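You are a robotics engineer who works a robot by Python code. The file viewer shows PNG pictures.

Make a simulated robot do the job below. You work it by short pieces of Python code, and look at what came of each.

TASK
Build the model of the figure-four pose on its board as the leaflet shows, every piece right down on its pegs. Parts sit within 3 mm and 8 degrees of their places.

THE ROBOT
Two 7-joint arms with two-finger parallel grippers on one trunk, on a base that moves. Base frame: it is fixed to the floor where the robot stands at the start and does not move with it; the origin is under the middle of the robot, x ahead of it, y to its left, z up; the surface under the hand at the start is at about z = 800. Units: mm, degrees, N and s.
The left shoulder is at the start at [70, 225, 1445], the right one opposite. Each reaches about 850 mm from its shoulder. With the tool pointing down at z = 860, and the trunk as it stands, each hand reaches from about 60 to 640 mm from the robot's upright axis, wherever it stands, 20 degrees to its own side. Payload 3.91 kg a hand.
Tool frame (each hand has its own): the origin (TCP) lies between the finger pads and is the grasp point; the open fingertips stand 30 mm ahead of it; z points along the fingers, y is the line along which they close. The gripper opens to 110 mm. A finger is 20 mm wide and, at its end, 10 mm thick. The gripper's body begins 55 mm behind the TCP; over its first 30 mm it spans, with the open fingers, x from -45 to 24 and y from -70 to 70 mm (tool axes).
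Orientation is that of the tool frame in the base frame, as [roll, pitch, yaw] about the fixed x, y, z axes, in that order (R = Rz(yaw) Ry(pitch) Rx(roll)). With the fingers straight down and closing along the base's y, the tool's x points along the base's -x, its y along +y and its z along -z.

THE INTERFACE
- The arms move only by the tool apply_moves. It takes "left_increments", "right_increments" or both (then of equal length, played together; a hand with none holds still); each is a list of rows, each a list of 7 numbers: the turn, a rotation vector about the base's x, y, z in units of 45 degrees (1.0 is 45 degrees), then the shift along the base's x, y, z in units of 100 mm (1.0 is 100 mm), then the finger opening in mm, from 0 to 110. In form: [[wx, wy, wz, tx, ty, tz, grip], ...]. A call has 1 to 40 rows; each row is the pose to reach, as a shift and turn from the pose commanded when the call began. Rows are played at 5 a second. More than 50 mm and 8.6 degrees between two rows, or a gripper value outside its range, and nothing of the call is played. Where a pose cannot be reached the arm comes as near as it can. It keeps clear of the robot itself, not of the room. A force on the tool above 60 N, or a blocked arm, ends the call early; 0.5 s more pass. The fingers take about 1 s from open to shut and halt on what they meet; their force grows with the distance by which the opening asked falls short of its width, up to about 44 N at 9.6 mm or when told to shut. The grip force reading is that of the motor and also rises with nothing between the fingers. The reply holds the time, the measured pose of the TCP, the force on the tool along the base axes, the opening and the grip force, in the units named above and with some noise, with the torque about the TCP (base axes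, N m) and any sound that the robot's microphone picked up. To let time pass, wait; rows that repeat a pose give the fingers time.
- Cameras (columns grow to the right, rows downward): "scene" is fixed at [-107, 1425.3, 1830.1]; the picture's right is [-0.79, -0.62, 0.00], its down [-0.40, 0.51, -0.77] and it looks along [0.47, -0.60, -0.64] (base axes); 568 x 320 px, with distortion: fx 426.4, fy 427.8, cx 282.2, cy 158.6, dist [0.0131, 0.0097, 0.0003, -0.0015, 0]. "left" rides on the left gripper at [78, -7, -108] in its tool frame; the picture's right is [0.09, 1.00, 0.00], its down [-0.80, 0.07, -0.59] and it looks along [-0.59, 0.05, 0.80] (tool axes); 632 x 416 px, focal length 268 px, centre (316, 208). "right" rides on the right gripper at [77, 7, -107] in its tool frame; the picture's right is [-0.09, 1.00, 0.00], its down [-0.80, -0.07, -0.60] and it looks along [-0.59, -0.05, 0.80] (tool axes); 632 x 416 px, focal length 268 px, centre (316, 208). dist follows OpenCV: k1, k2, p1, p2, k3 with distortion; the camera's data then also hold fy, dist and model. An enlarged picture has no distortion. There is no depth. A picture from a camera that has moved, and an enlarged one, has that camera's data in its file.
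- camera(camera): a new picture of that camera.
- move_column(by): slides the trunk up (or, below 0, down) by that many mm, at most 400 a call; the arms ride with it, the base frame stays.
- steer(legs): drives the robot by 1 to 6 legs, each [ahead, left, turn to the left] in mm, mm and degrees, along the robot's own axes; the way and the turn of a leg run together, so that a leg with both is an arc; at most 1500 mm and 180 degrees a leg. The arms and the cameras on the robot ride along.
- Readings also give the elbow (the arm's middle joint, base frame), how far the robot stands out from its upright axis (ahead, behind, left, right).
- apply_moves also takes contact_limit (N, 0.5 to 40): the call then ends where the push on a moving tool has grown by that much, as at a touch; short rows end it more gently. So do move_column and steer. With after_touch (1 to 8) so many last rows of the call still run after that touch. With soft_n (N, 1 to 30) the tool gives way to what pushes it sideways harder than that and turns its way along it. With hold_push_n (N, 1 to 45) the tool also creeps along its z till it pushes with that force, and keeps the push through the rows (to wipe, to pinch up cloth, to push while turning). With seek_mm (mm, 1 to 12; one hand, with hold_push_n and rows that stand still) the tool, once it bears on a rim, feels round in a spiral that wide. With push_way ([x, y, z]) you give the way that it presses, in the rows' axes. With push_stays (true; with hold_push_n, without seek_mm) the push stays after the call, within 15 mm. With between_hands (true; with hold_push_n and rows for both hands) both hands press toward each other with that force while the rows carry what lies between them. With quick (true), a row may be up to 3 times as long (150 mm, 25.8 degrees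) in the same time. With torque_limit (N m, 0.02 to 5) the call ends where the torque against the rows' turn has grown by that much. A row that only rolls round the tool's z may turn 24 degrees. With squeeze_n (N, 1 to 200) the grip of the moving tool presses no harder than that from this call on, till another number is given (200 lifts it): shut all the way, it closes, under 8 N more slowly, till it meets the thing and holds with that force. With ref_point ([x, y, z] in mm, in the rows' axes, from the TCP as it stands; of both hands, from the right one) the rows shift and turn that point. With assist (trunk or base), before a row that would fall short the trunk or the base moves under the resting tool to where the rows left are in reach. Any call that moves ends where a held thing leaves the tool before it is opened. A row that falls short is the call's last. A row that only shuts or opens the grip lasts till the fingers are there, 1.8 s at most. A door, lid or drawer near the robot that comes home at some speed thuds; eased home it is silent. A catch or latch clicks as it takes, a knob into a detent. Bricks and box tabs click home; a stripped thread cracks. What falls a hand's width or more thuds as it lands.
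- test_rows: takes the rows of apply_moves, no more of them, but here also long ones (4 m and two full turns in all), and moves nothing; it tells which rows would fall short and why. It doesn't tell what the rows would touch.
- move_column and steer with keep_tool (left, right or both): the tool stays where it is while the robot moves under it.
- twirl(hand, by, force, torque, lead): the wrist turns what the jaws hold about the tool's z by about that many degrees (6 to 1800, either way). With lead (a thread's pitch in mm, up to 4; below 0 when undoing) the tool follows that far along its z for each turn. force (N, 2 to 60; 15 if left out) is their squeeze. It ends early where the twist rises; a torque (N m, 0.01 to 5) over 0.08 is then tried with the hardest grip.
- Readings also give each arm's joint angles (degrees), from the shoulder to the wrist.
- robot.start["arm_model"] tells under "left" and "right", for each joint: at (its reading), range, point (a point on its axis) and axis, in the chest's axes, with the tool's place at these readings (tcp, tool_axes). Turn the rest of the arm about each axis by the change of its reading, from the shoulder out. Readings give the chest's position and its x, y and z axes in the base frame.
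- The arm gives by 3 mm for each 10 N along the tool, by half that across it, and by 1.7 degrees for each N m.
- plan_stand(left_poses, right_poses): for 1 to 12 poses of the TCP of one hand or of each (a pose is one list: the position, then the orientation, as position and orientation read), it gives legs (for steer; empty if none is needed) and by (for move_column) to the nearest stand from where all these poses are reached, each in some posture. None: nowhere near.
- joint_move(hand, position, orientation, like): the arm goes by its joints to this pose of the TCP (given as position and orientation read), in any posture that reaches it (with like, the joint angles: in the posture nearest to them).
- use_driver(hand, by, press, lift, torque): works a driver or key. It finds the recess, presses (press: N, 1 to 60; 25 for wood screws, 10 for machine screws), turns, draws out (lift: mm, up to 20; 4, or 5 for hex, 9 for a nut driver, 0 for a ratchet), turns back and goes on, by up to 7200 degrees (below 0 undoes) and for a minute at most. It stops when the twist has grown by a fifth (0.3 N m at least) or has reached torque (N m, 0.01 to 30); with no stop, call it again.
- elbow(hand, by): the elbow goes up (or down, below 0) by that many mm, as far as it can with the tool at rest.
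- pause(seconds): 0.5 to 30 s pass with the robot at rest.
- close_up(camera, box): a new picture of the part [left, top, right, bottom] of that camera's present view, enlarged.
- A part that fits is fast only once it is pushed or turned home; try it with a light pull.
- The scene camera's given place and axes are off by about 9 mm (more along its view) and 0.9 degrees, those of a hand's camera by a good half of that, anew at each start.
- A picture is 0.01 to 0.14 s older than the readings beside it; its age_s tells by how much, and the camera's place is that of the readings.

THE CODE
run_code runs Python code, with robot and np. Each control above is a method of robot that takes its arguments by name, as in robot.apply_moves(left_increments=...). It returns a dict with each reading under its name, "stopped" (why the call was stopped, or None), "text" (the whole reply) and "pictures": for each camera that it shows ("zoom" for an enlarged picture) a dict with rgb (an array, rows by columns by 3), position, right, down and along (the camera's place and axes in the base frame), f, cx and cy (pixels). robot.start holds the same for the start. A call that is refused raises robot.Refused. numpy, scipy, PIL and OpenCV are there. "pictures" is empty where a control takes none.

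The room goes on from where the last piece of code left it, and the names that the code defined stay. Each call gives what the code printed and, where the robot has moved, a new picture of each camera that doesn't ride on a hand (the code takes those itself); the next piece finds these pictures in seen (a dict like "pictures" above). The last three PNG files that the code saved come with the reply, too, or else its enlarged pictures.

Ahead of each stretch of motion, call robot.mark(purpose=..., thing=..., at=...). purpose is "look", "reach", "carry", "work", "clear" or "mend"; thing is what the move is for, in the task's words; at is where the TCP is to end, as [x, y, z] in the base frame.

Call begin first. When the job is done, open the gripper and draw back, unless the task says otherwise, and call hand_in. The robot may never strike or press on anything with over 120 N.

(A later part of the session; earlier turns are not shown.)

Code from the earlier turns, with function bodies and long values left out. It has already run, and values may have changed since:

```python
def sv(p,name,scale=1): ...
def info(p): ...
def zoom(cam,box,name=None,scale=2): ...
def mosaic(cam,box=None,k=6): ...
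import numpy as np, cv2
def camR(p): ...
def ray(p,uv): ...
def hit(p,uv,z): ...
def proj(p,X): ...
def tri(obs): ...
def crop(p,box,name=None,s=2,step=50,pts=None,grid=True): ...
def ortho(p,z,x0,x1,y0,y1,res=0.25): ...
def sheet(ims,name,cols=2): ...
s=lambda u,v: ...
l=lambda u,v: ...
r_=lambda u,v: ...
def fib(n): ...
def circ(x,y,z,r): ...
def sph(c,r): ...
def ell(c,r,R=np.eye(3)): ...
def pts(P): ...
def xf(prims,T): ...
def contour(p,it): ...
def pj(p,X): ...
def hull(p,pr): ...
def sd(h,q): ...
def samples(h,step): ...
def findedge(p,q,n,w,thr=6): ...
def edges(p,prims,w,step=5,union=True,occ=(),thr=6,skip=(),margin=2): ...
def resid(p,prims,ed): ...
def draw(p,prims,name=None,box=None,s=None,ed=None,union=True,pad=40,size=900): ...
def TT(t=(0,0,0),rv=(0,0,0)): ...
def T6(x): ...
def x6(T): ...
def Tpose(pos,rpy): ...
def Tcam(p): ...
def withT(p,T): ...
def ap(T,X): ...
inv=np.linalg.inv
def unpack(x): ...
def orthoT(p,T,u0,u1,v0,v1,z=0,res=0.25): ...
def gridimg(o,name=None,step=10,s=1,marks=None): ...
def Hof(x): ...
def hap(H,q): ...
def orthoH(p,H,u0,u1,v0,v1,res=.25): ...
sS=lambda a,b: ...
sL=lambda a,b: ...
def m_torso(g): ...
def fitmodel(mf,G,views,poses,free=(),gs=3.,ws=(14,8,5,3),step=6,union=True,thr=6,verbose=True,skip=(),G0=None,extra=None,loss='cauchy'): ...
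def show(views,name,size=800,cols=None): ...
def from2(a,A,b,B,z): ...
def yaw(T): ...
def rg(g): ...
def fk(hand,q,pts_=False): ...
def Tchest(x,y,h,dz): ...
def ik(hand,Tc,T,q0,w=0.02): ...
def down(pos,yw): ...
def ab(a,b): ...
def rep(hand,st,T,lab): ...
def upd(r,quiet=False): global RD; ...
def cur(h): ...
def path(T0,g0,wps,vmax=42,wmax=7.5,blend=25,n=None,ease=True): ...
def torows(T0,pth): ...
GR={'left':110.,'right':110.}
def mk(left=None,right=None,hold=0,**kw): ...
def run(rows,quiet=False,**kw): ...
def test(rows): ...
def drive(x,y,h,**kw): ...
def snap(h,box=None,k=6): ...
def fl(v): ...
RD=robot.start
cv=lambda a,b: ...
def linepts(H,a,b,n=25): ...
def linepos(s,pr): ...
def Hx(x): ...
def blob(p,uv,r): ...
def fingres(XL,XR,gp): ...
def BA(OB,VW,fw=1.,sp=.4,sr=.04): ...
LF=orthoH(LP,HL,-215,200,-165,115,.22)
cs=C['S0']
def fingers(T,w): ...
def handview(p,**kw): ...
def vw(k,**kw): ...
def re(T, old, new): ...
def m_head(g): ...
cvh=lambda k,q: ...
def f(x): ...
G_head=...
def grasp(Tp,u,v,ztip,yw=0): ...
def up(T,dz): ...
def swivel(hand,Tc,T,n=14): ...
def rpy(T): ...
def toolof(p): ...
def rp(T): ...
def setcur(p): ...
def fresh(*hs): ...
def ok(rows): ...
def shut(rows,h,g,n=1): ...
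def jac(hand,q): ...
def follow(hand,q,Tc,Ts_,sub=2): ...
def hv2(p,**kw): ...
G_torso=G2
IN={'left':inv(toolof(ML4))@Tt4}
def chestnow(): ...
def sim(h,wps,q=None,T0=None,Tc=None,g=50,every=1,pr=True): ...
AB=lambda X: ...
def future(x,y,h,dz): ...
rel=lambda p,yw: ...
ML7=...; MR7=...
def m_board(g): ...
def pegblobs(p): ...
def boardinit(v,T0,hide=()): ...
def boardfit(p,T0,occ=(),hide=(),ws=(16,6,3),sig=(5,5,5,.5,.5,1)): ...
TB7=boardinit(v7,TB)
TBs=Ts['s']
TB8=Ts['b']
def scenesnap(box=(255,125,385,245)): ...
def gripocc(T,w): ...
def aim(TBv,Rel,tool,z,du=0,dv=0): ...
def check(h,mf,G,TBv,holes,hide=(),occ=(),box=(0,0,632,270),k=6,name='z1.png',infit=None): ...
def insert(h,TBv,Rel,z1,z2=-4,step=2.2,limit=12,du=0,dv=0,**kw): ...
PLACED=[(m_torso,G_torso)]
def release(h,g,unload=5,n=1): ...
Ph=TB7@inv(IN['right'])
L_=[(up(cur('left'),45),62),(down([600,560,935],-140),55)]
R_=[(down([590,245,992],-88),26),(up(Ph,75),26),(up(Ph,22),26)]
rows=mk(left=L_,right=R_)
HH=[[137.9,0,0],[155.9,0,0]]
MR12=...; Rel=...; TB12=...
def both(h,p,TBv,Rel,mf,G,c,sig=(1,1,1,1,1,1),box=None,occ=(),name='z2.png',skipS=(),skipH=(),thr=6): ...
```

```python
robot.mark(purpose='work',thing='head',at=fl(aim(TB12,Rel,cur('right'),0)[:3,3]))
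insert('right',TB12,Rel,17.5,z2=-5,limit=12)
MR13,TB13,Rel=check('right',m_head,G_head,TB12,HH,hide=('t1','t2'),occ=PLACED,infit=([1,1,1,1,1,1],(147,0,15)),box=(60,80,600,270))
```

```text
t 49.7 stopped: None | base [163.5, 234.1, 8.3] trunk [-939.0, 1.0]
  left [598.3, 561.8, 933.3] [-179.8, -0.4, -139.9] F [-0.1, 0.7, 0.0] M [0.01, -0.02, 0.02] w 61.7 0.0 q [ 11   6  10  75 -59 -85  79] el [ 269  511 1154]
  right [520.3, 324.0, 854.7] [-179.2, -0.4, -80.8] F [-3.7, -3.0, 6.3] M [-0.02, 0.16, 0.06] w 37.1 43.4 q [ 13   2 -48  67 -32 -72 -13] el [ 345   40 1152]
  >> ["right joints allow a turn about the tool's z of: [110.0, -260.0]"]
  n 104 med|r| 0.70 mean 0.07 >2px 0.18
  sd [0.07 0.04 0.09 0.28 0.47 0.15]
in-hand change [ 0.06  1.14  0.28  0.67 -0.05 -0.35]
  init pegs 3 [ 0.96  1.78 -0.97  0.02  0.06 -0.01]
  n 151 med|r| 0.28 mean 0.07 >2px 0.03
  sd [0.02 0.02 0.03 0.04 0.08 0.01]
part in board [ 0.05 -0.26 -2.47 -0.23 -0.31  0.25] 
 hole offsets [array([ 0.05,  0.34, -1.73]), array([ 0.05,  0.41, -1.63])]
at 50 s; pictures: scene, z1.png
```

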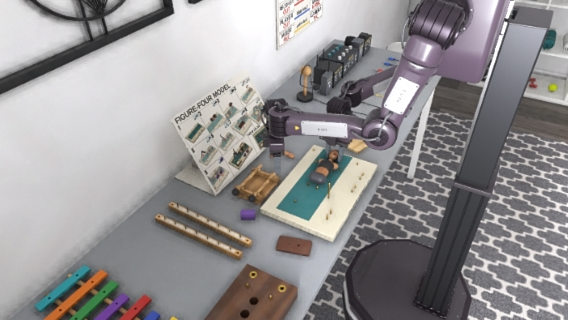

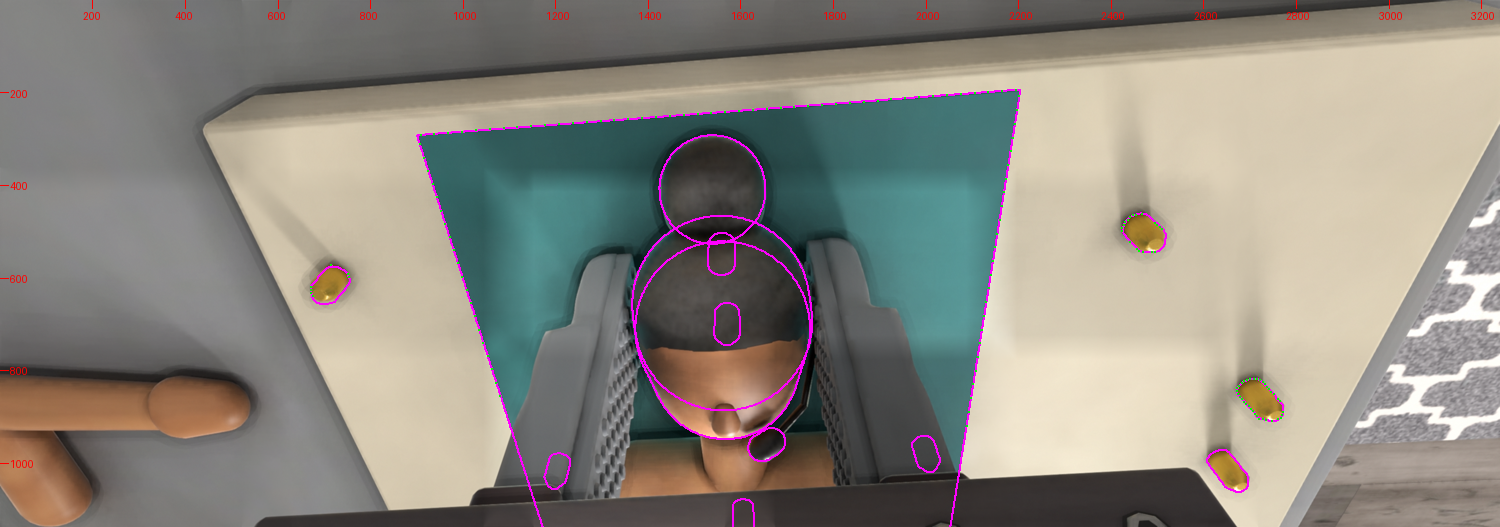

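```python
def m_arm(g,s):
    sh=sph([92.95,s*49.15,g['sz']],g['sr']); el=sph([92.95,s*89.05,g['ez']],g['er']); e2=sph([92.95,s*89.05,g['ez']],g['er2']); wr=sph([g['wu'],s*89.05,g['wz']],g['wr'])
    hand=[sph([g['h1u'],s*89.05+k*g['h1v'],g['h1z']],g['h1r']) for k in(1,-1)]+[sph([g['h2u'],s*89.05+k*g['h2v'],g['h2z']],g['h2r']) for k in(1,-1)]
    return [[sh,el],[e2,wr],hand]
m_armF=lambda g:m_arm(g,1); m_armN=lambda g:m_arm(g,-1)
G_arm=dict(sz=9.3,sr=9.3,ez=8.5,er=8.4,er2=8.2,wu=147,wz=7.5,wr=6.8,h1u=151,h1v=2,h1z=7.5,h1r=7.5,h2u=162,h2v=1.5,h2z=7,h2r=6.6)
ZT=796
hs=lambda u,v,z:hit(cs,np.array([u,v])/.7,z)
TaB=from2((92.95,49.15),hs(891,484,ZT+9),(158,89),hs(972,487,ZT+7),ZT); TaA=from2((92.95,-49.15),hs(997,349,ZT+9),(160,-89),hs(1019,311,ZT+7),ZT)
sg=[5,5,5,0,0,3]; c_=(115,75,8)
vML7=handview(ML7,pose='b',step=10,w=2); vML7['occ']+=xf(m_torso(G_torso),toolof(ML7)@IN['left'])
V=[dict(p=cs,pose='a',sig=.5,w=.5,step=3),vw('ML0',pose='a',step=5),vML7,handview(MR12,pose='c',step=10,w=2)]
_,Ts=fitmodel(m_armF,G_arm,V,dict(a=dict(T=TaB,sig=sg,c=c_),b=dict(T=TaB,sig=sg,c=c_),c=dict(T=TaB,sig=sg,c=c_)),ws=(20,10,5))
V.append(dict(p=LF,pose=None,sig=4,step=8,w=.8,bias=-2))
G_arm,Ts=fitmodel(m_armF,G_arm,V,{k:dict(T=Ts[k],sig=sg,c=c_) for k in'abc'},free=list(G_arm),gs=1,ws=(6,3))
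print(rg(G_arm)); 
for k in'abc': print(ap(Ts[k],(122,89,0)),yaw(Ts[k]))
TaB=Ts['b']; show(V,'z1.png',600)
c_=(115,-75,8)
V=[dict(p=cs,pose='a',sig=.5,w=.5,step=3),handview(MR7,pose='b',step=8,w=2)]
_,Ts=fitmodel(m_armN,G_arm,V,dict(a=dict(T=TaA,sig=[5,5,1,0,0,3],c=c_),b=dict(T=TaA,sig=sg,c=c_)),ws=(20,10,5,3))
for k in'ab': print(ap(Ts[k],(122,-89,0)),yaw(Ts[k]))
TaA=Ts['b']; show(V,'z2.png',600)
```

```text
n 101 med|r| 0.19 mean -0.10 >2px 0.00
  n 95 med|r| 0.41 mean 0.27 >2px 0.03
  n 164 med|r| 0.73 mean 0.62 >2px 0.28
  n 155 med|r| 1.63 mean 0.83 >2px 0.35
  sd [0.09 0.07 0.09 0.11 0.11 0.05 0.19 0.05 0.2  0.14 0.17 0.07]
  n 106 med|r| 0.23 mean -0.19 >2px 0.00
  n 96 med|r| 0.15 mean 0.04 >2px 0.00
  n 161 med|r| 0.10 mean 0.04 >2px 0.00
  n 151 med|r| 0.22 mean 0.00 >2px 0.00
  n 14 med|r| 1.51 mean 1.51 >2px 0.21
  sd [0.1  0.06 0.45 0.1  0.19 0.09 0.54 0.05 0.29 0.23 0.52 0.07]
{'sz': 8.46, 'sr': 9.37, 'ez': 7.94, 'er': 8.5, 'er2': 8.45, 'wu': 146.99, 'wz': 8.08, 'wr': 6.89, 'h1u': 150.66, 'h1v': 2.13, 'h1z': 8.1, 'h1r': 7.51, 'h2u': 161.5, 'h2v': 0.88, 'h2z': 7.15, 'h2r': 6.99}
[704.   391.33 795.35] -176.5837026862715
[702.2  393.33 796.94] -176.63518440345032
[702.7  392.37 797.53] -176.64528908889366
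  n 75 med|r| 0.20 mean -0.17 >2px 0.00
  n 161 med|r| 0.14 mean 0.00 >2px 0.00
  sd [1.35 0.37 0.91 0.16 0.04 0.12 0.22 0.05]
[784.54 145.91 795.45] -39.20573798623471
[785.22 148.64 796.97] -39.20766759523584
at 50 s; pictures: z1.png, z2.png
```

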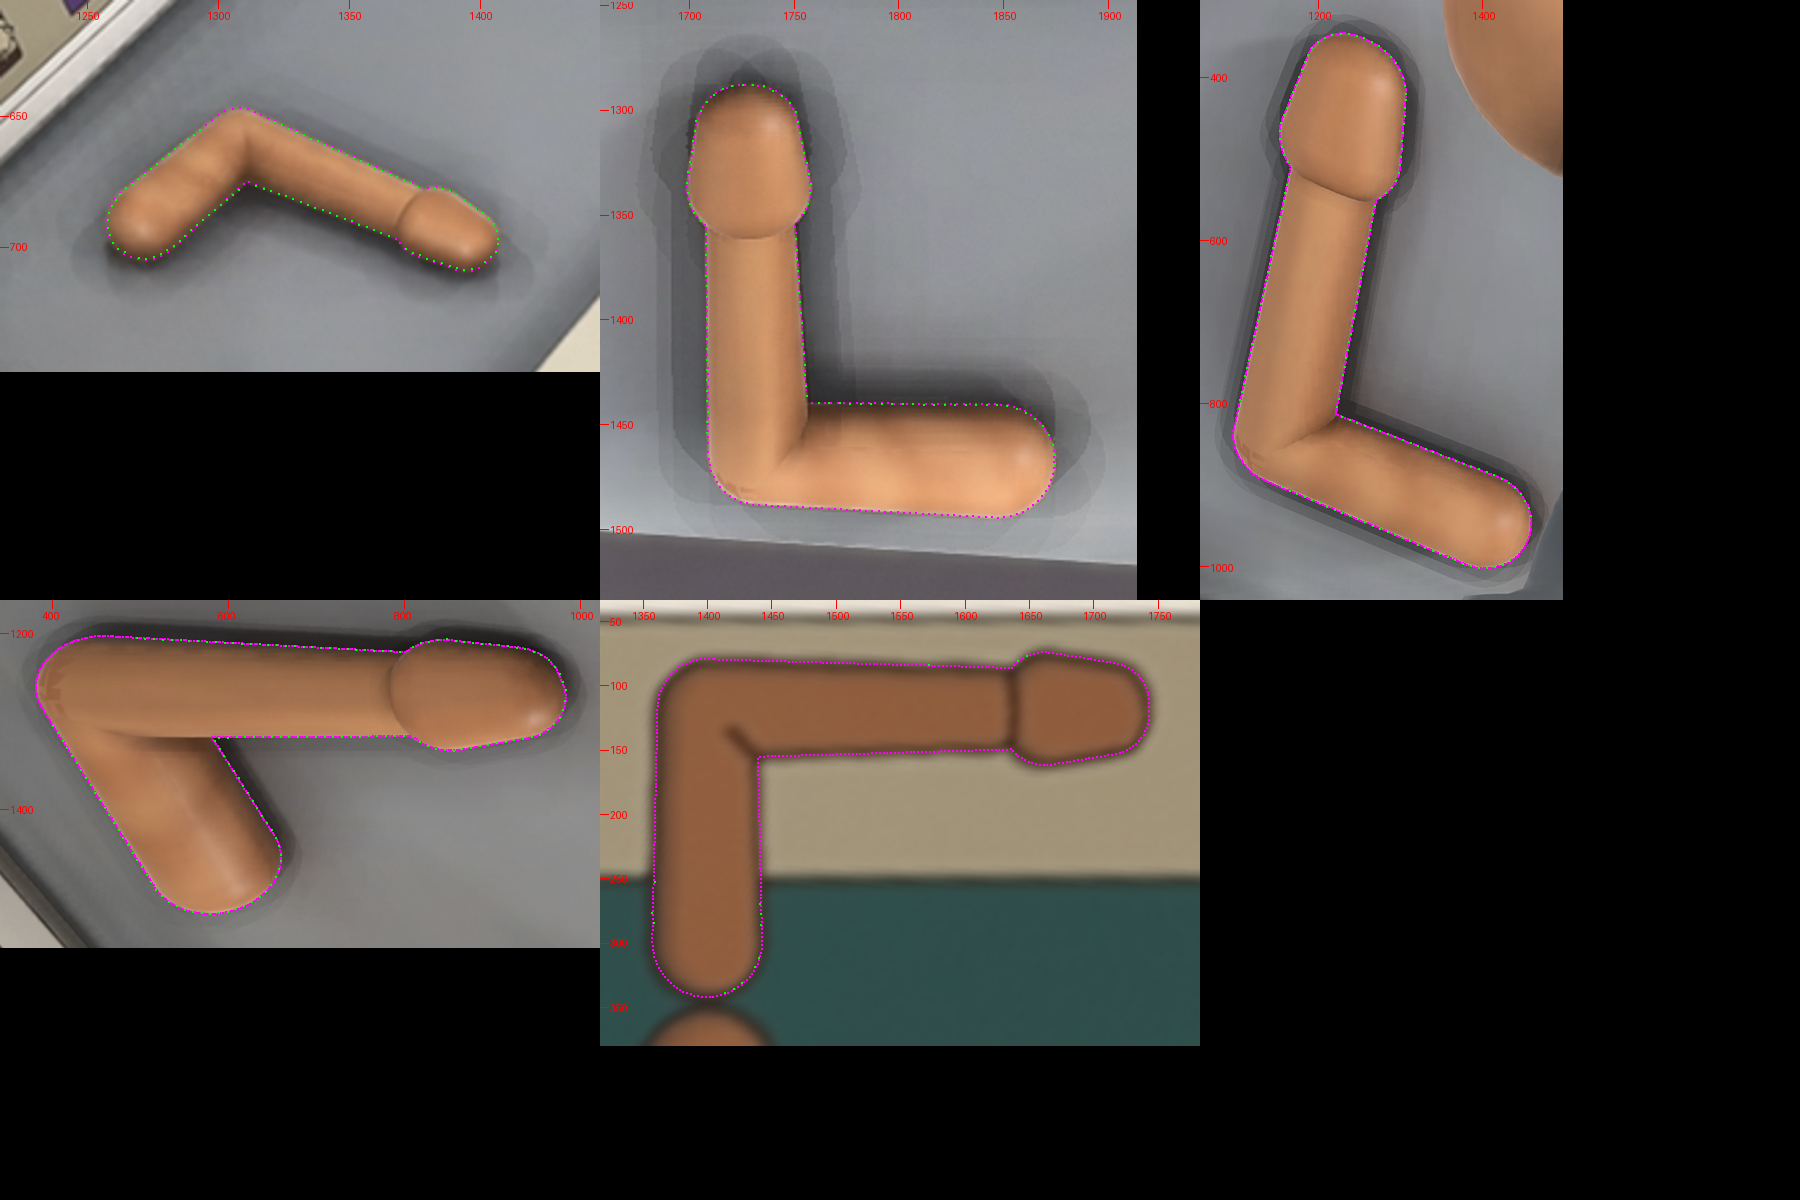

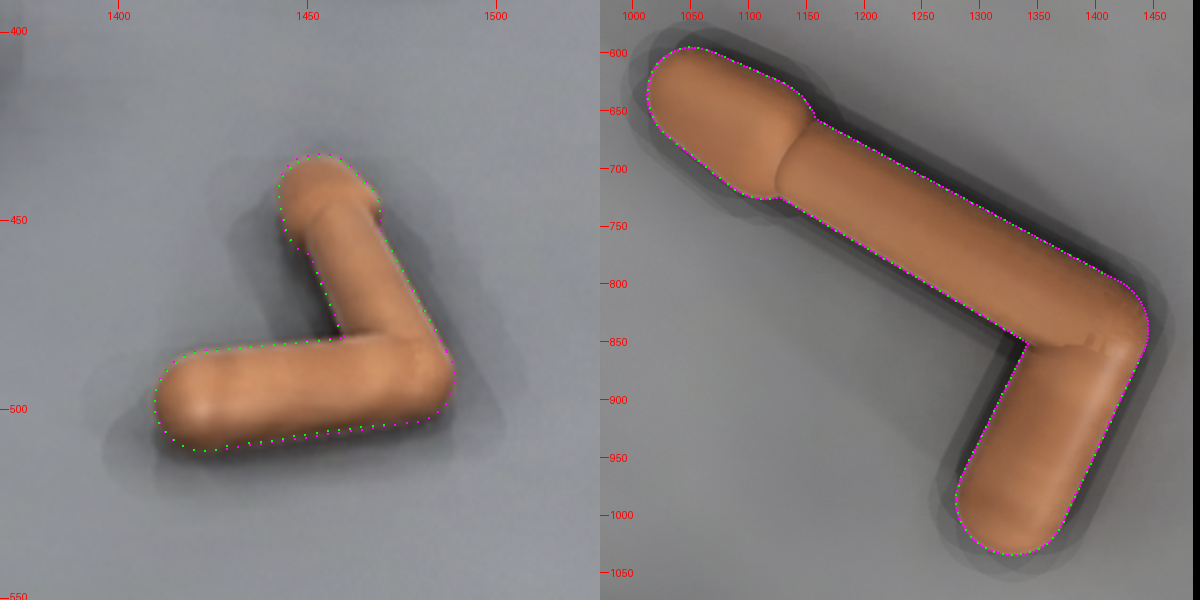

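```python
b0=hs(1028,232,ZT+18); print('mic stand base',b0,hs(994,236,ZT+18))
for z in range(900,1000,10):
    X=hs(1032,130,z)
    if np.linalg.norm(X[:2]-b0[:2])<12: print('top',X)
print('mic',hs(1077,200,ZT+40),hs(1077,200,ZT+80),'transmitter',hs(1118,232,ZT))
GB=grasp(TaB,123,89.05,2.2); GA=grasp(TaA,123,-89.05,2.2); print(rp(GB),rp(GA),ap(GA,(110,0,-108)))
fresh(); DZ=90
R_=[(up(cur('right'),60),58),(down([660,262,965],-62),50),(up(GA,DZ+55),40)]
L_=[(up(GB,DZ+55),40)]
rows=mk(left=L_,right=R_)
ok(rows)
qr=sim('right',R_,every=4); ql=sim('left',L_,every=4)
print(sim('right',[up(GA,DZ)],q=qr,pr=False),sim('left',[up(GB,DZ)],q=ql,pr=False))
ok(mk(left=L_+[(up(GB,DZ),40)],right=R_+[(up(GA,DZ),40)]))
for a,b in zip(rows['left_increments'],rows['right_increments']): print((cur('left')[:3,3]+np.array(a[3:6])*100).round(),(cur('right')[:3,3]+np.array(b[3:6])*100).round())
```

```text
mic stand base [889.24  -0.43 814.  ] [913.72  29.57 814.  ]
top [885.77   2.83 940.  ]
mic [865.63 -59.57 836.  ] [825.62   1.21 876.  ] transmitter [827.24 -87.98 796.  ]
[ 701.2   393.22  829.14  180.      0.   -176.64] [785.96 147.97 829.17 180.     0.   -39.21] [871.2   78.44 937.17]
13 rows: every row is in reach
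    1 [ 12   2 -47  69 -33 -73 -12] el [ 339   38 1155]
    5 [ 13  -4 -26  75 -50 -87 -24] el [ 343   62 1158]
    9 [ 30  -1 -11  58 -62 -85 -47] el [ 427   56 1196]
    13 [ 45   6 -15  37 -59 -73 -69] el [ 491   26 1249]
    1 [ 12   5   9  75 -59 -86  79] el [ 274  509 1158]
    5 [ 25   1  -5  64 -60 -87  71] el [ 339  489 1181]
    8 [ 34  -3 -13  53 -58 -84  65] el [ 382  475 1209]
[ 47.47   4.84 -21.7   24.81 -44.38 -62.36 -79.78] [ 36.5   -0.22 -23.51  42.59 -46.85 -71.14  59.65]
15 rows: every row is in reach
[600. 559. 934.] [521. 326. 862.]
[606. 550. 937.] [521. 326. 884.]
[615. 535. 940.] [529. 322. 912.]
[625. 518. 944.] [557. 309. 927.]
[635. 502. 948.] [590. 294. 939.]
[645. 486. 952.] [622. 279. 951.]
[655. 469. 956.] [654. 263. 962.]
[665. 453. 960.] [683. 241. 967.]
[675. 437. 964.] [711. 216. 969.]
[685. 421. 968.] [739. 191. 971.]
[694. 406. 971.] [765. 167. 973.]
[699. 396. 973.] [781. 153. 974.]
[701. 393. 974.] [786. 148. 974.]
at 50 s; pictures: scene
```

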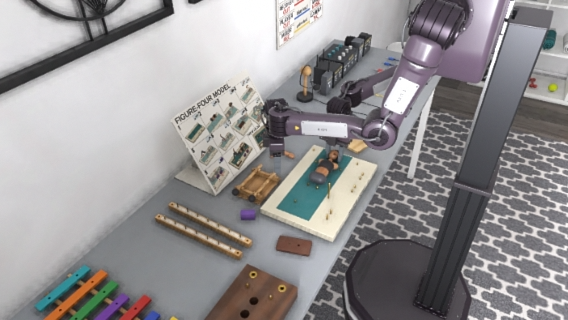

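```python
DZ=100
R_=[(up(cur('right'),60),56),(down([660,262,965],-62),50),(up(GA,DZ+50),40)]
L_=[(up(GB,DZ+50),40)]
robot.mark(purpose='clear',thing='head',at=fl(up(cur('right'),60)[:3,3]))
release('right',56,unload=2.5); PLACED.append((m_head,G_head)); fresh()
rows=mk(left=L_,right=R_)
robot.mark(purpose='reach',thing='arms',at=fl(GB[:3,3]))
if ok(rows):
    run(rows)
    if 'out of reach' not in RD['text']: upd(robot.move_column(by=-DZ))
def locate(h,mf,G,T0,c,sig=(5,5,5,0,0,3),box=(150,0,480,270),name=None,ws=(14,8,4,3),w=2.5,occ=(),**kw):
    p=snap(h,box); v=handview(p,pose='a',step=10,w=w); v['occ']=v['occ']+list(occ)
    _,Ts=fitmodel(mf,G,[v],dict(a=dict(T=T0,sig=sig,c=c)),ws=ws,**kw); T=Ts['a']
    print(h,'moved',ap(T,c)-ap(T0,c),'rpy',rp(T)[3:],'tool in part',rp(inv(T)@toolof(p)))
    if name: draw(v['p'],v['prims'],name,ed=v['ed'],size=700,pad=120)
    fresh(h); return p,T
ML14,TaB=locate('left',m_armF,G_arm,TaB,(115,75,8),name='z1.png'); MR14,TaA=locate('right',m_armN,G_arm,TaA,(115,-75,8),name='z2.png')
```

```text
13 rows: every row is in reach
t 54.7 stopped: None | base [163.5, 234.1, 8.3] trunk [-939.0, 1.0]
  left [700.4, 391.6, 977.9] [-179.8, 0.2, -176.7] F [0.1, 0.0, 0.8] M [0.01, 0.01, -0.01] w 40.7 0.0 q [ 32  -3 -12  56 -59 -85  66] el [ 376  475 1201]
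  right [784.1, 148.6, 977.7] [-179.6, 0.2, -39.3] F [-0.6, 0.4, -0.7] M [0.01, -0.01, 0.0] w 40.3 0.0 q [ 43   7 -14  41 -62 -74 -66] el [ 484   23 1241]
  >> ["left joints allow a turn about the tool's z of: [330.0, -180.0]", "right joints allow a turn about the tool's z of: [310.0, -190.0]"]
t 56.5 stopped: None | base [163.5, 234.1, 8.3] trunk [-839.0, 101.0]
  left [698.7, 391.3, 879.1] [-179.8, 0.3, -176.7] F [-0.1, -0.4, -0.5] M [0.03, -0.01, 0.01] w 40.7 0.0 q [ 32  -3 -13  56 -59 -84  66] el [ 374  476 1105]
  right [783.6, 148.5, 877.3] [-179.6, 0.2, -39.3] F [-0.7, -0.5, 0.3] M [-0.01, 0.02, 0.0] w 40.3 0.1 q [ 43   7 -14  41 -61 -73 -66] el [ 487   25 1144]
  n 175 med|r| 0.16 mean 0.03 >2px 0.00
  sd [0.04 0.02 0.08 0.03]
left moved [1.08 0.25 1.95] rpy [   0.     0.  -176.6] tool in part [ 125.67   89.4    81.63 -179.87    0.32   -0.02]
  n 154 med|r| 0.23 mean 0.19 >2px 0.00
  sd [0.07 0.02 0.12 0.04]
right moved [-2.   -0.99  0.35] rpy [  0.     0.   -39.33] tool in part [ 122.35  -87.78   79.97 -179.58    0.32    0.02]
at 56 s; pictures: scene, z1.png, z2.png
```

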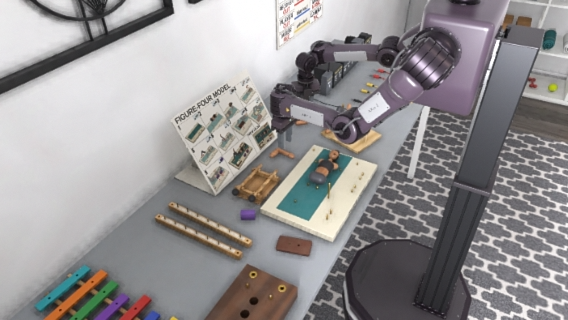

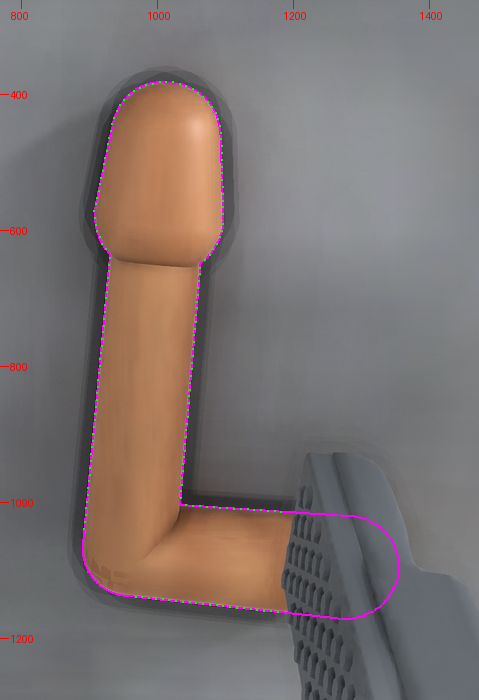

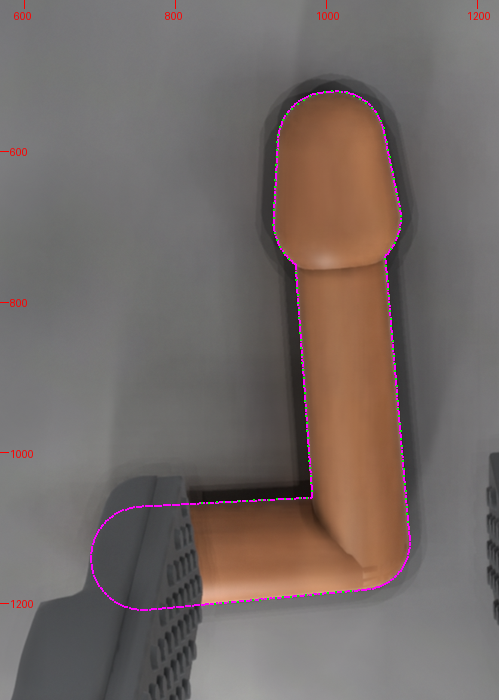

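```python
GB=grasp(TaB,123,89.05,2.3); GA=grasp(TaA,123,-89.05,2.3)
rows=mk(left=[(up(GB,18),34),(GB,34)],right=[(up(GA,18),34),(GA,34)],vmax=20,hold=1)
for k in rows: rows[k]=rows[k]+[rows[k][-1][:6]+[4.]]
if ok(rows): run(rows)
ML15,TaB2=locate('left',m_armF,G_arm,TaB,(115,75,8),sig=(5,5,3,2,2,3),name='z1.png',w=4); MR15,TaA2=locate('right',m_armN,G_arm,TaA,(115,-75,8),sig=(5,5,3,2,2,3),name='z2.png',w=4)
```

```text
7 rows: every row is in reach
t 59.4 stopped: None | base [163.5, 234.1, 8.3] trunk [-839.0, 101.0]
  left [703.3, 394.6, 830.8] [180.0, -0.1, -176.8] F [-0.3, -0.2, 3.8] M [-0.02, 0.01, 0.0] w 13.3 43.8 q [ 35   0 -22  45 -48 -73  61] el [ 386  487 1113]
  right [783.3, 149.0, 830.1] [180.0, 0.1, -39.2] F [-0.9, 0.1, 1.6] M [0.05, 0.01, 0.0] w 13.5 41.4 q [ 45   6 -21  31 -49 -64 -75] el [ 491   28 1151]
  >> ["left joints allow a turn about the tool's z of: [320.0, -130.0]", "right joints allow a turn about the tool's z of: [360.0, -120.0]"]
  n 133 med|r| 0.41 mean 0.02 >2px 0.02
  sd [0.03 0.02 0.08 0.12 0.12 0.02]
left moved [ 2.14 -0.63 -0.57] rpy [  -0.27   -0.31 -176.81] tool in part [ 123.26   88.91   33.18 -179.83    0.21    0.07]
  n 115 med|r| 0.32 mean 0.03 >2px 0.00
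  sd [0.06 0.03 0.12 0.13 0.15 0.03]
right moved [1.77 1.34 0.86] rpy [ -0.03  -0.58 -39.23] tool in part [ 122.42  -89.18   32.61 -179.92    0.55   -0.09]
at 59 s; pictures: scene, z1.png, z2.png
```

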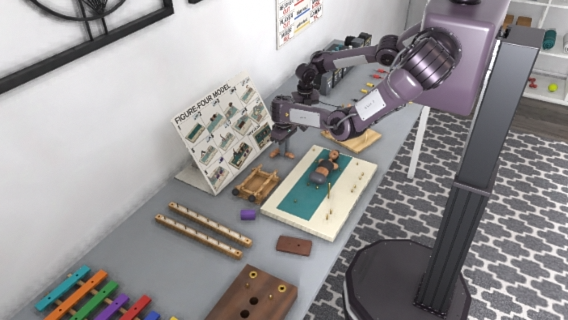

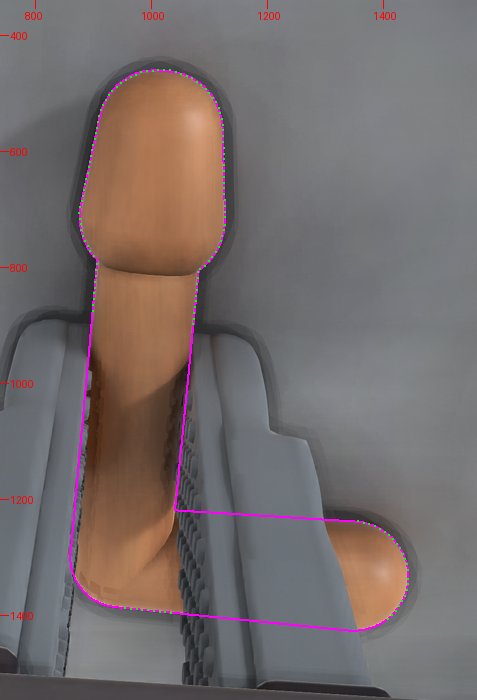

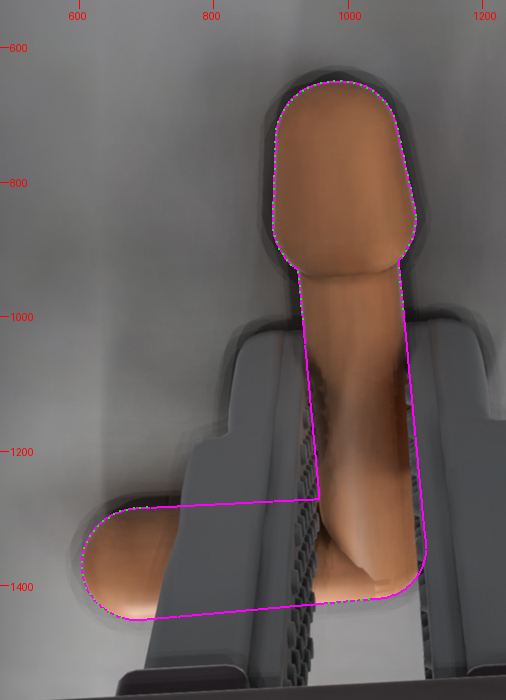

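```python
IN['left']=inv(toolof(ML15))@TaB2; IN['right']=inv(toolof(MR15))@TaA2
PF=TB8@inv(IN['left']); PNr=TB12@inv(IN['right']); print(rp(PF),rp(PNr))
robot.mark(purpose='carry',thing='arms',at=fl(PF[:3,3]))
upd(robot.move_column(by=100)); fresh()
rows=mk(left=[(up(PF,62),4),(up(PF,18),4)])
R_=[(down([680,255,950],-60),4),(up(PNr,75),4),(up(PNr,18),4)]; ok(mk(right=R_)); sim('right',R_,every=4)
if ok(rows): run(rows)
HF=[[92.95,49.15,0],[153.9,89.05,0]]; HN=[[92.95,-49.15,0],[153.9,-89.05,0]]
hid=('t1','t2','hd1','hd2')
ML16,TB16,Rel=check('left',m_armF,G_arm,TB8,HF,hide=hid,occ=PLACED,infit=([1,1,1,1,1,1],(115,75,8)))
```

```text
[ 603.55  360.55  856.74 -179.58   -0.07  -80.81] [ 428.16  334.62  854.42 -179.75    0.26  -81.15]
t 61.2 stopped: None | base [163.5, 234.1, 8.3] trunk [-939.0, 1.0]
  left [703.6, 393.0, 928.3] [180.0, -0.3, -176.6] F [-1.0, -0.3, -0.8] M [0.01, 0.0, 0.01] w 13.3 44.3 q [ 35   0 -22  46 -50 -74  62] el [ 386  489 1208]
  right [786.1, 148.3, 928.9] [-179.9, 0.1, -39.2] F [-0.3, 0.2, -0.1] M [-0.01, 0.05, -0.02] w 13.4 41.2 q [ 44   6 -20  32 -49 -65 -75] el [ 490   28 1243]
16 rows: every row is in reach
    1 [ 43   6 -20  34 -50 -66 -73] el [ 487   27 1236]
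    5 [ 27  -2 -16  59 -55 -83 -45] el [ 418   58 1184]
    9 [  7  -4 -25  82 -50 -90 -26] el [ 319   58 1147]
    13 [ -1   3 -47  91 -38 -88  -5] el [ 278   22 1141]
    16 [  5   5 -55  82 -34 -78  -2] el [ 304   16 1143]
19 rows: every row is in reach
t 65.3 stopped: None | base [163.5, 234.1, 8.3] trunk [-939.0, 1.0]
  left [601.0, 359.9, 875.2] [-179.6, 0.0, -80.8] F [-0.2, -0.6, -0.1] M [0.02, -0.02, 0.0] w 13.3 44.1 q [  8  -2 -24  71  -8 -78 122] el [ 258  461 1152]
  right [783.9, 149.3, 930.2] [-179.9, 0.1, -39.2] F [1.1, -0.4, 0.1] M [-0.01, 0.0, 0.0] w 13.4 41.1 q [ 44   6 -20  32 -49 -65 -75] el [ 488   31 1244]
  >> ["left joints allow a turn about the tool's z of: [360.0, -60.0]"]
  n 94 med|r| 0.66 mean -0.01 >2px 0.05
  sd [0.04 0.02 0.1  0.15 0.15 0.03]
in-hand change [-0.07 -0.23  0.69 -0.51  0.18  0.06]
  init pegs 2 [ 2.12  0.88  0.71 -0.    0.02 -0.09]
  n 213 med|r| 0.35 mean 0.10 >2px 0.06
  sd [0.02 0.03 0.12 0.04 0.03 0.01]
part in board [ 1.15 -2.61 18.58 -0.17  0.05  0.03] 
 hole offsets [array([ 1.12, -2.57, 18.36]), array([ 1.1 , -2.53, 18.19])]
at 65 s; pictures: scene, z1.png
```

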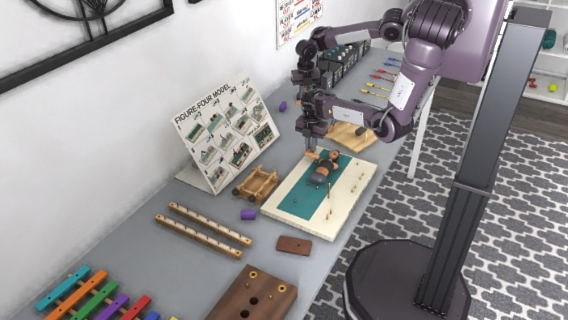

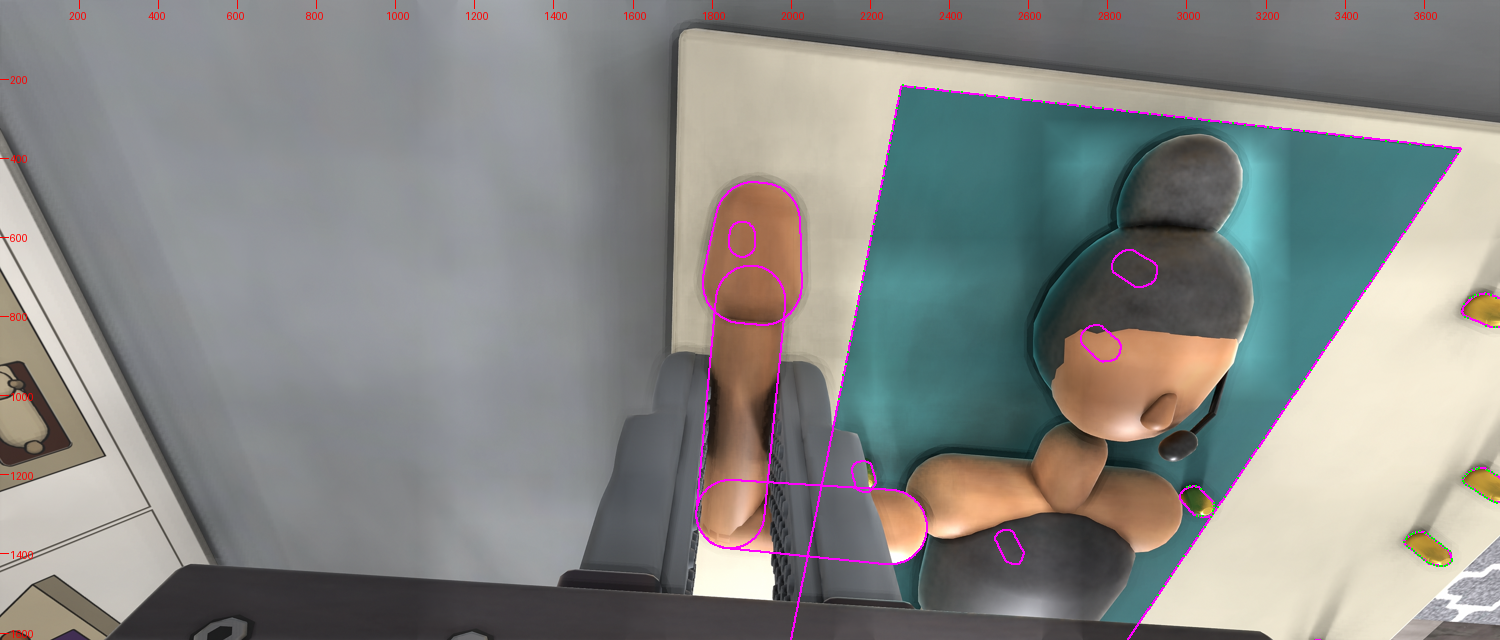

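```python
R2=both('left',ML16,TB16,Rel,m_armF,G_arm,(115,75,8),occ=PLACED)
print([(ap(R2,q)-q).round(2) for q in np.array(HF)])
IN['left']=inv(toolof(ML16))@TB16@R2; Rel=R2
rows=mk(left=[(aim(TB16,Rel,cur('left'),11.5),4)],n=3,hold=1)
run(rows)
ML17,TB17,Rel=check('left',m_armF,G_arm,TB16,HF,hide=hid,occ=PLACED,box=(270,0,632,270))
```

```text
n 129 med|r| 0.63 mean -0.18 >2px 0.12
  n 40 med|r| 0.27 mean -0.27 >2px 0.00
  sd [0.04 0.03 0.08 0.17 0.16 0.03]
joint [ 1.12 -2.72 19.11 -0.61  0.1   0.05] centre moved [-0.05 -0.01 -0.16]
[array([ 1.08, -2.64, 18.43]), array([ 1.04, -2.59, 17.89])]
t 66.5 stopped: None | base [163.5, 234.1, 8.3] trunk [-939.0, 1.0]
  left [603.5, 361.7, 867.5] [-179.3, -0.2, -80.8] F [0.4, 0.3, -0.3] M [-0.01, -0.03, -0.03] w 13.3 44.0 q [  9  -2 -24  69  -7 -76 122] el [ 264  460 1151]
  right [784.0, 149.2, 930.0] [-179.9, 0.1, -39.2] F [-0.2, 0.6, -0.4] M [-0.02, -0.02, 0.01] w 13.4 41.2 q [ 44   6 -20  32 -49 -65 -75] el [ 490   31 1246]
  >> ["left joints allow a turn about the tool's z of: [360.0, -60.0]"]
  init pegs 2 [ 0.96 -1.31  0.89 -0.    0.03 -0.19]
  n 186 med|r| 0.33 mean 0.13 >2px 0.06
  sd [0.02 0.03 0.11 0.03 0.03 0.01]
part in board [ 0.87 -0.22 11.25 -0.02  0.05 -0.03] 
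 hole offsets [array([ 0.9 , -0.28, 11.15]), array([ 0.92, -0.31, 11.08])]
at 67 s; pictures: scene, z2.png, z1.png
```

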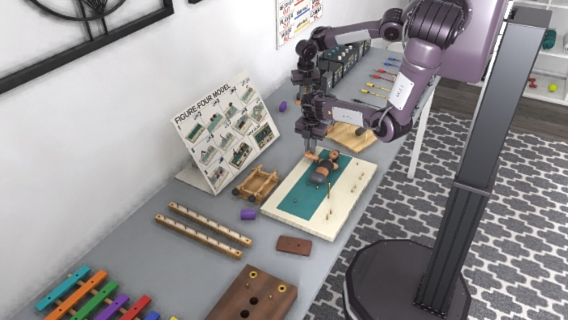

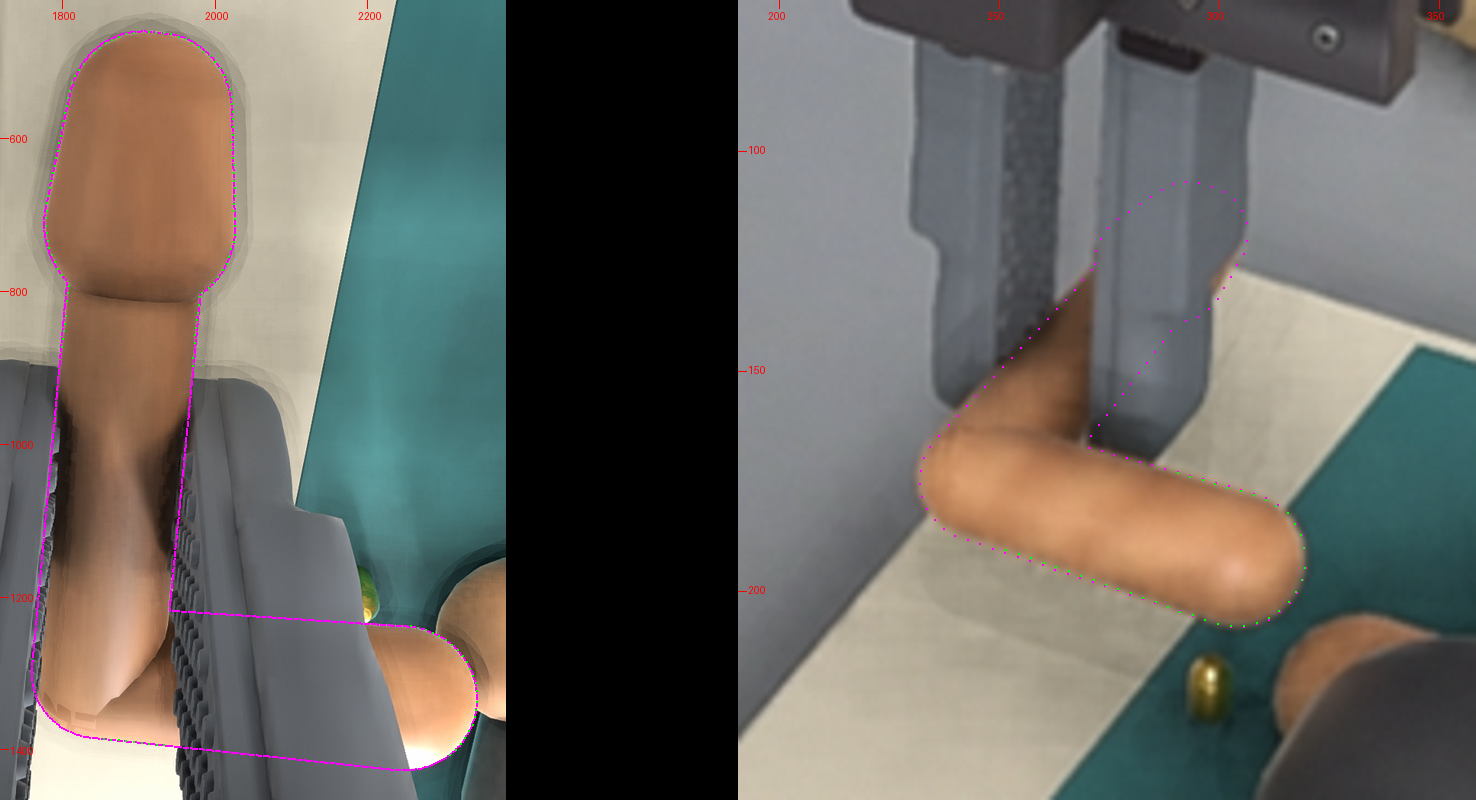

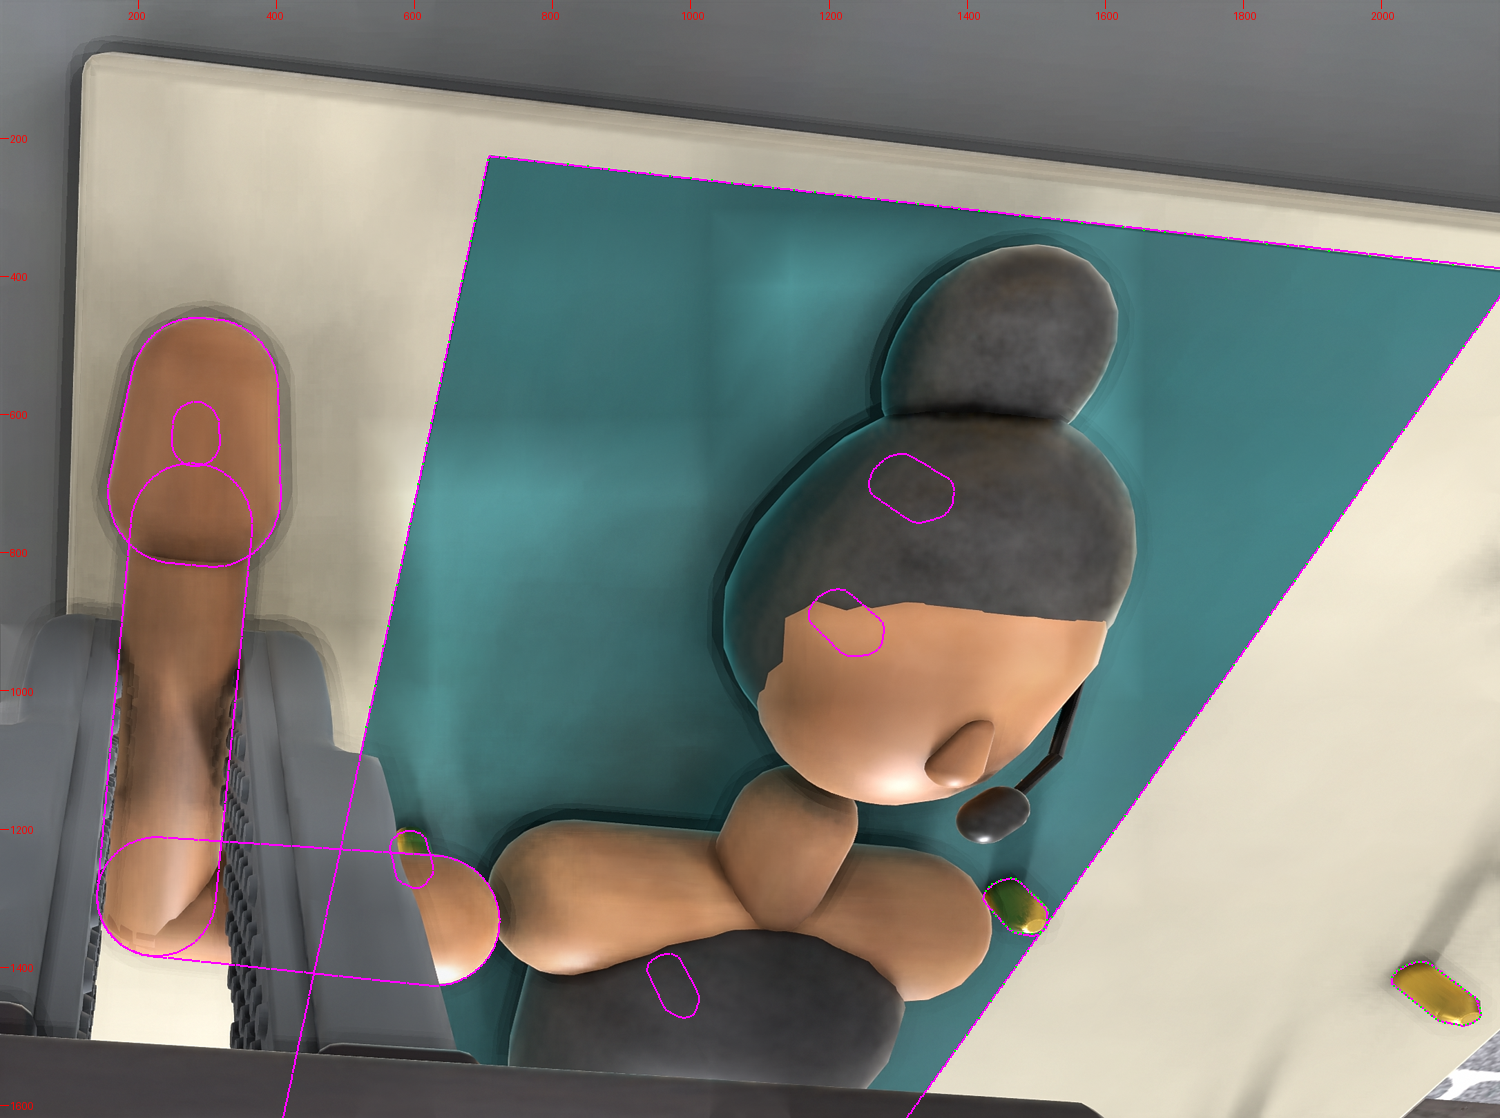

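```python
robot.mark(purpose='work',thing='far arm',at=fl(aim(TB17,Rel,cur('left'),0)[:3,3]))
insert('left',TB17,Rel,10.5,z2=-5,limit=12)
ML18,TB18,Rel=check('left',m_armF,G_arm,TB17,HF,hide=hid,occ=PLACED,box=(270,0,632,270),infit=([1,1,1,2,2,1],(115,75,8)))
```

```text
t 68.4 stopped: None | base [163.5, 234.1, 8.3] trunk [-939.0, 1.0]
  left [604.4, 361.4, 853.7] [-179.3, -0.1, -80.8] F [-0.5, 1.5, 8.0] M [0.05, 0.1, 0.01] w 13.3 44.5 q [ 10  -2 -24  66  -6 -74 121] el [ 268  459 1149]
  right [785.6, 149.8, 929.5] [-179.9, 0.1, -39.2] F [0.2, 0.1, -0.1] M [0.01, -0.02, 0.0] w 13.4 41.6 q [ 44   6 -20  32 -49 -65 -75] el [ 487   28 1247]
  >> ["left joints allow a turn about the tool's z of: [360.0, -50.0]"]
  n 94 med|r| 0.40 mean -0.04 >2px 0.03
  sd [0.04 0.02 0.09 0.17 0.15 0.03]
in-hand change [ 0.02 -0.    0.67 -0.43 -0.13 -0.03]
  init pegs 1 [ 0.1  -0.13 -0.11  0.    0.    0.  ]
  n 140 med|r| 0.45 mean 0.16 >2px 0.06
  sd [0.02 0.03 0.11 0.03 0.04 0.01]
part in board [ 0.28 -0.17 -1.45  0.04  0.18  0.  ] 
 hole offsets [array([ 0.28, -0.17, -1.7 ]), array([ 0.28, -0.17, -1.87])]
at 68 s; pictures: scene, z1.png
```

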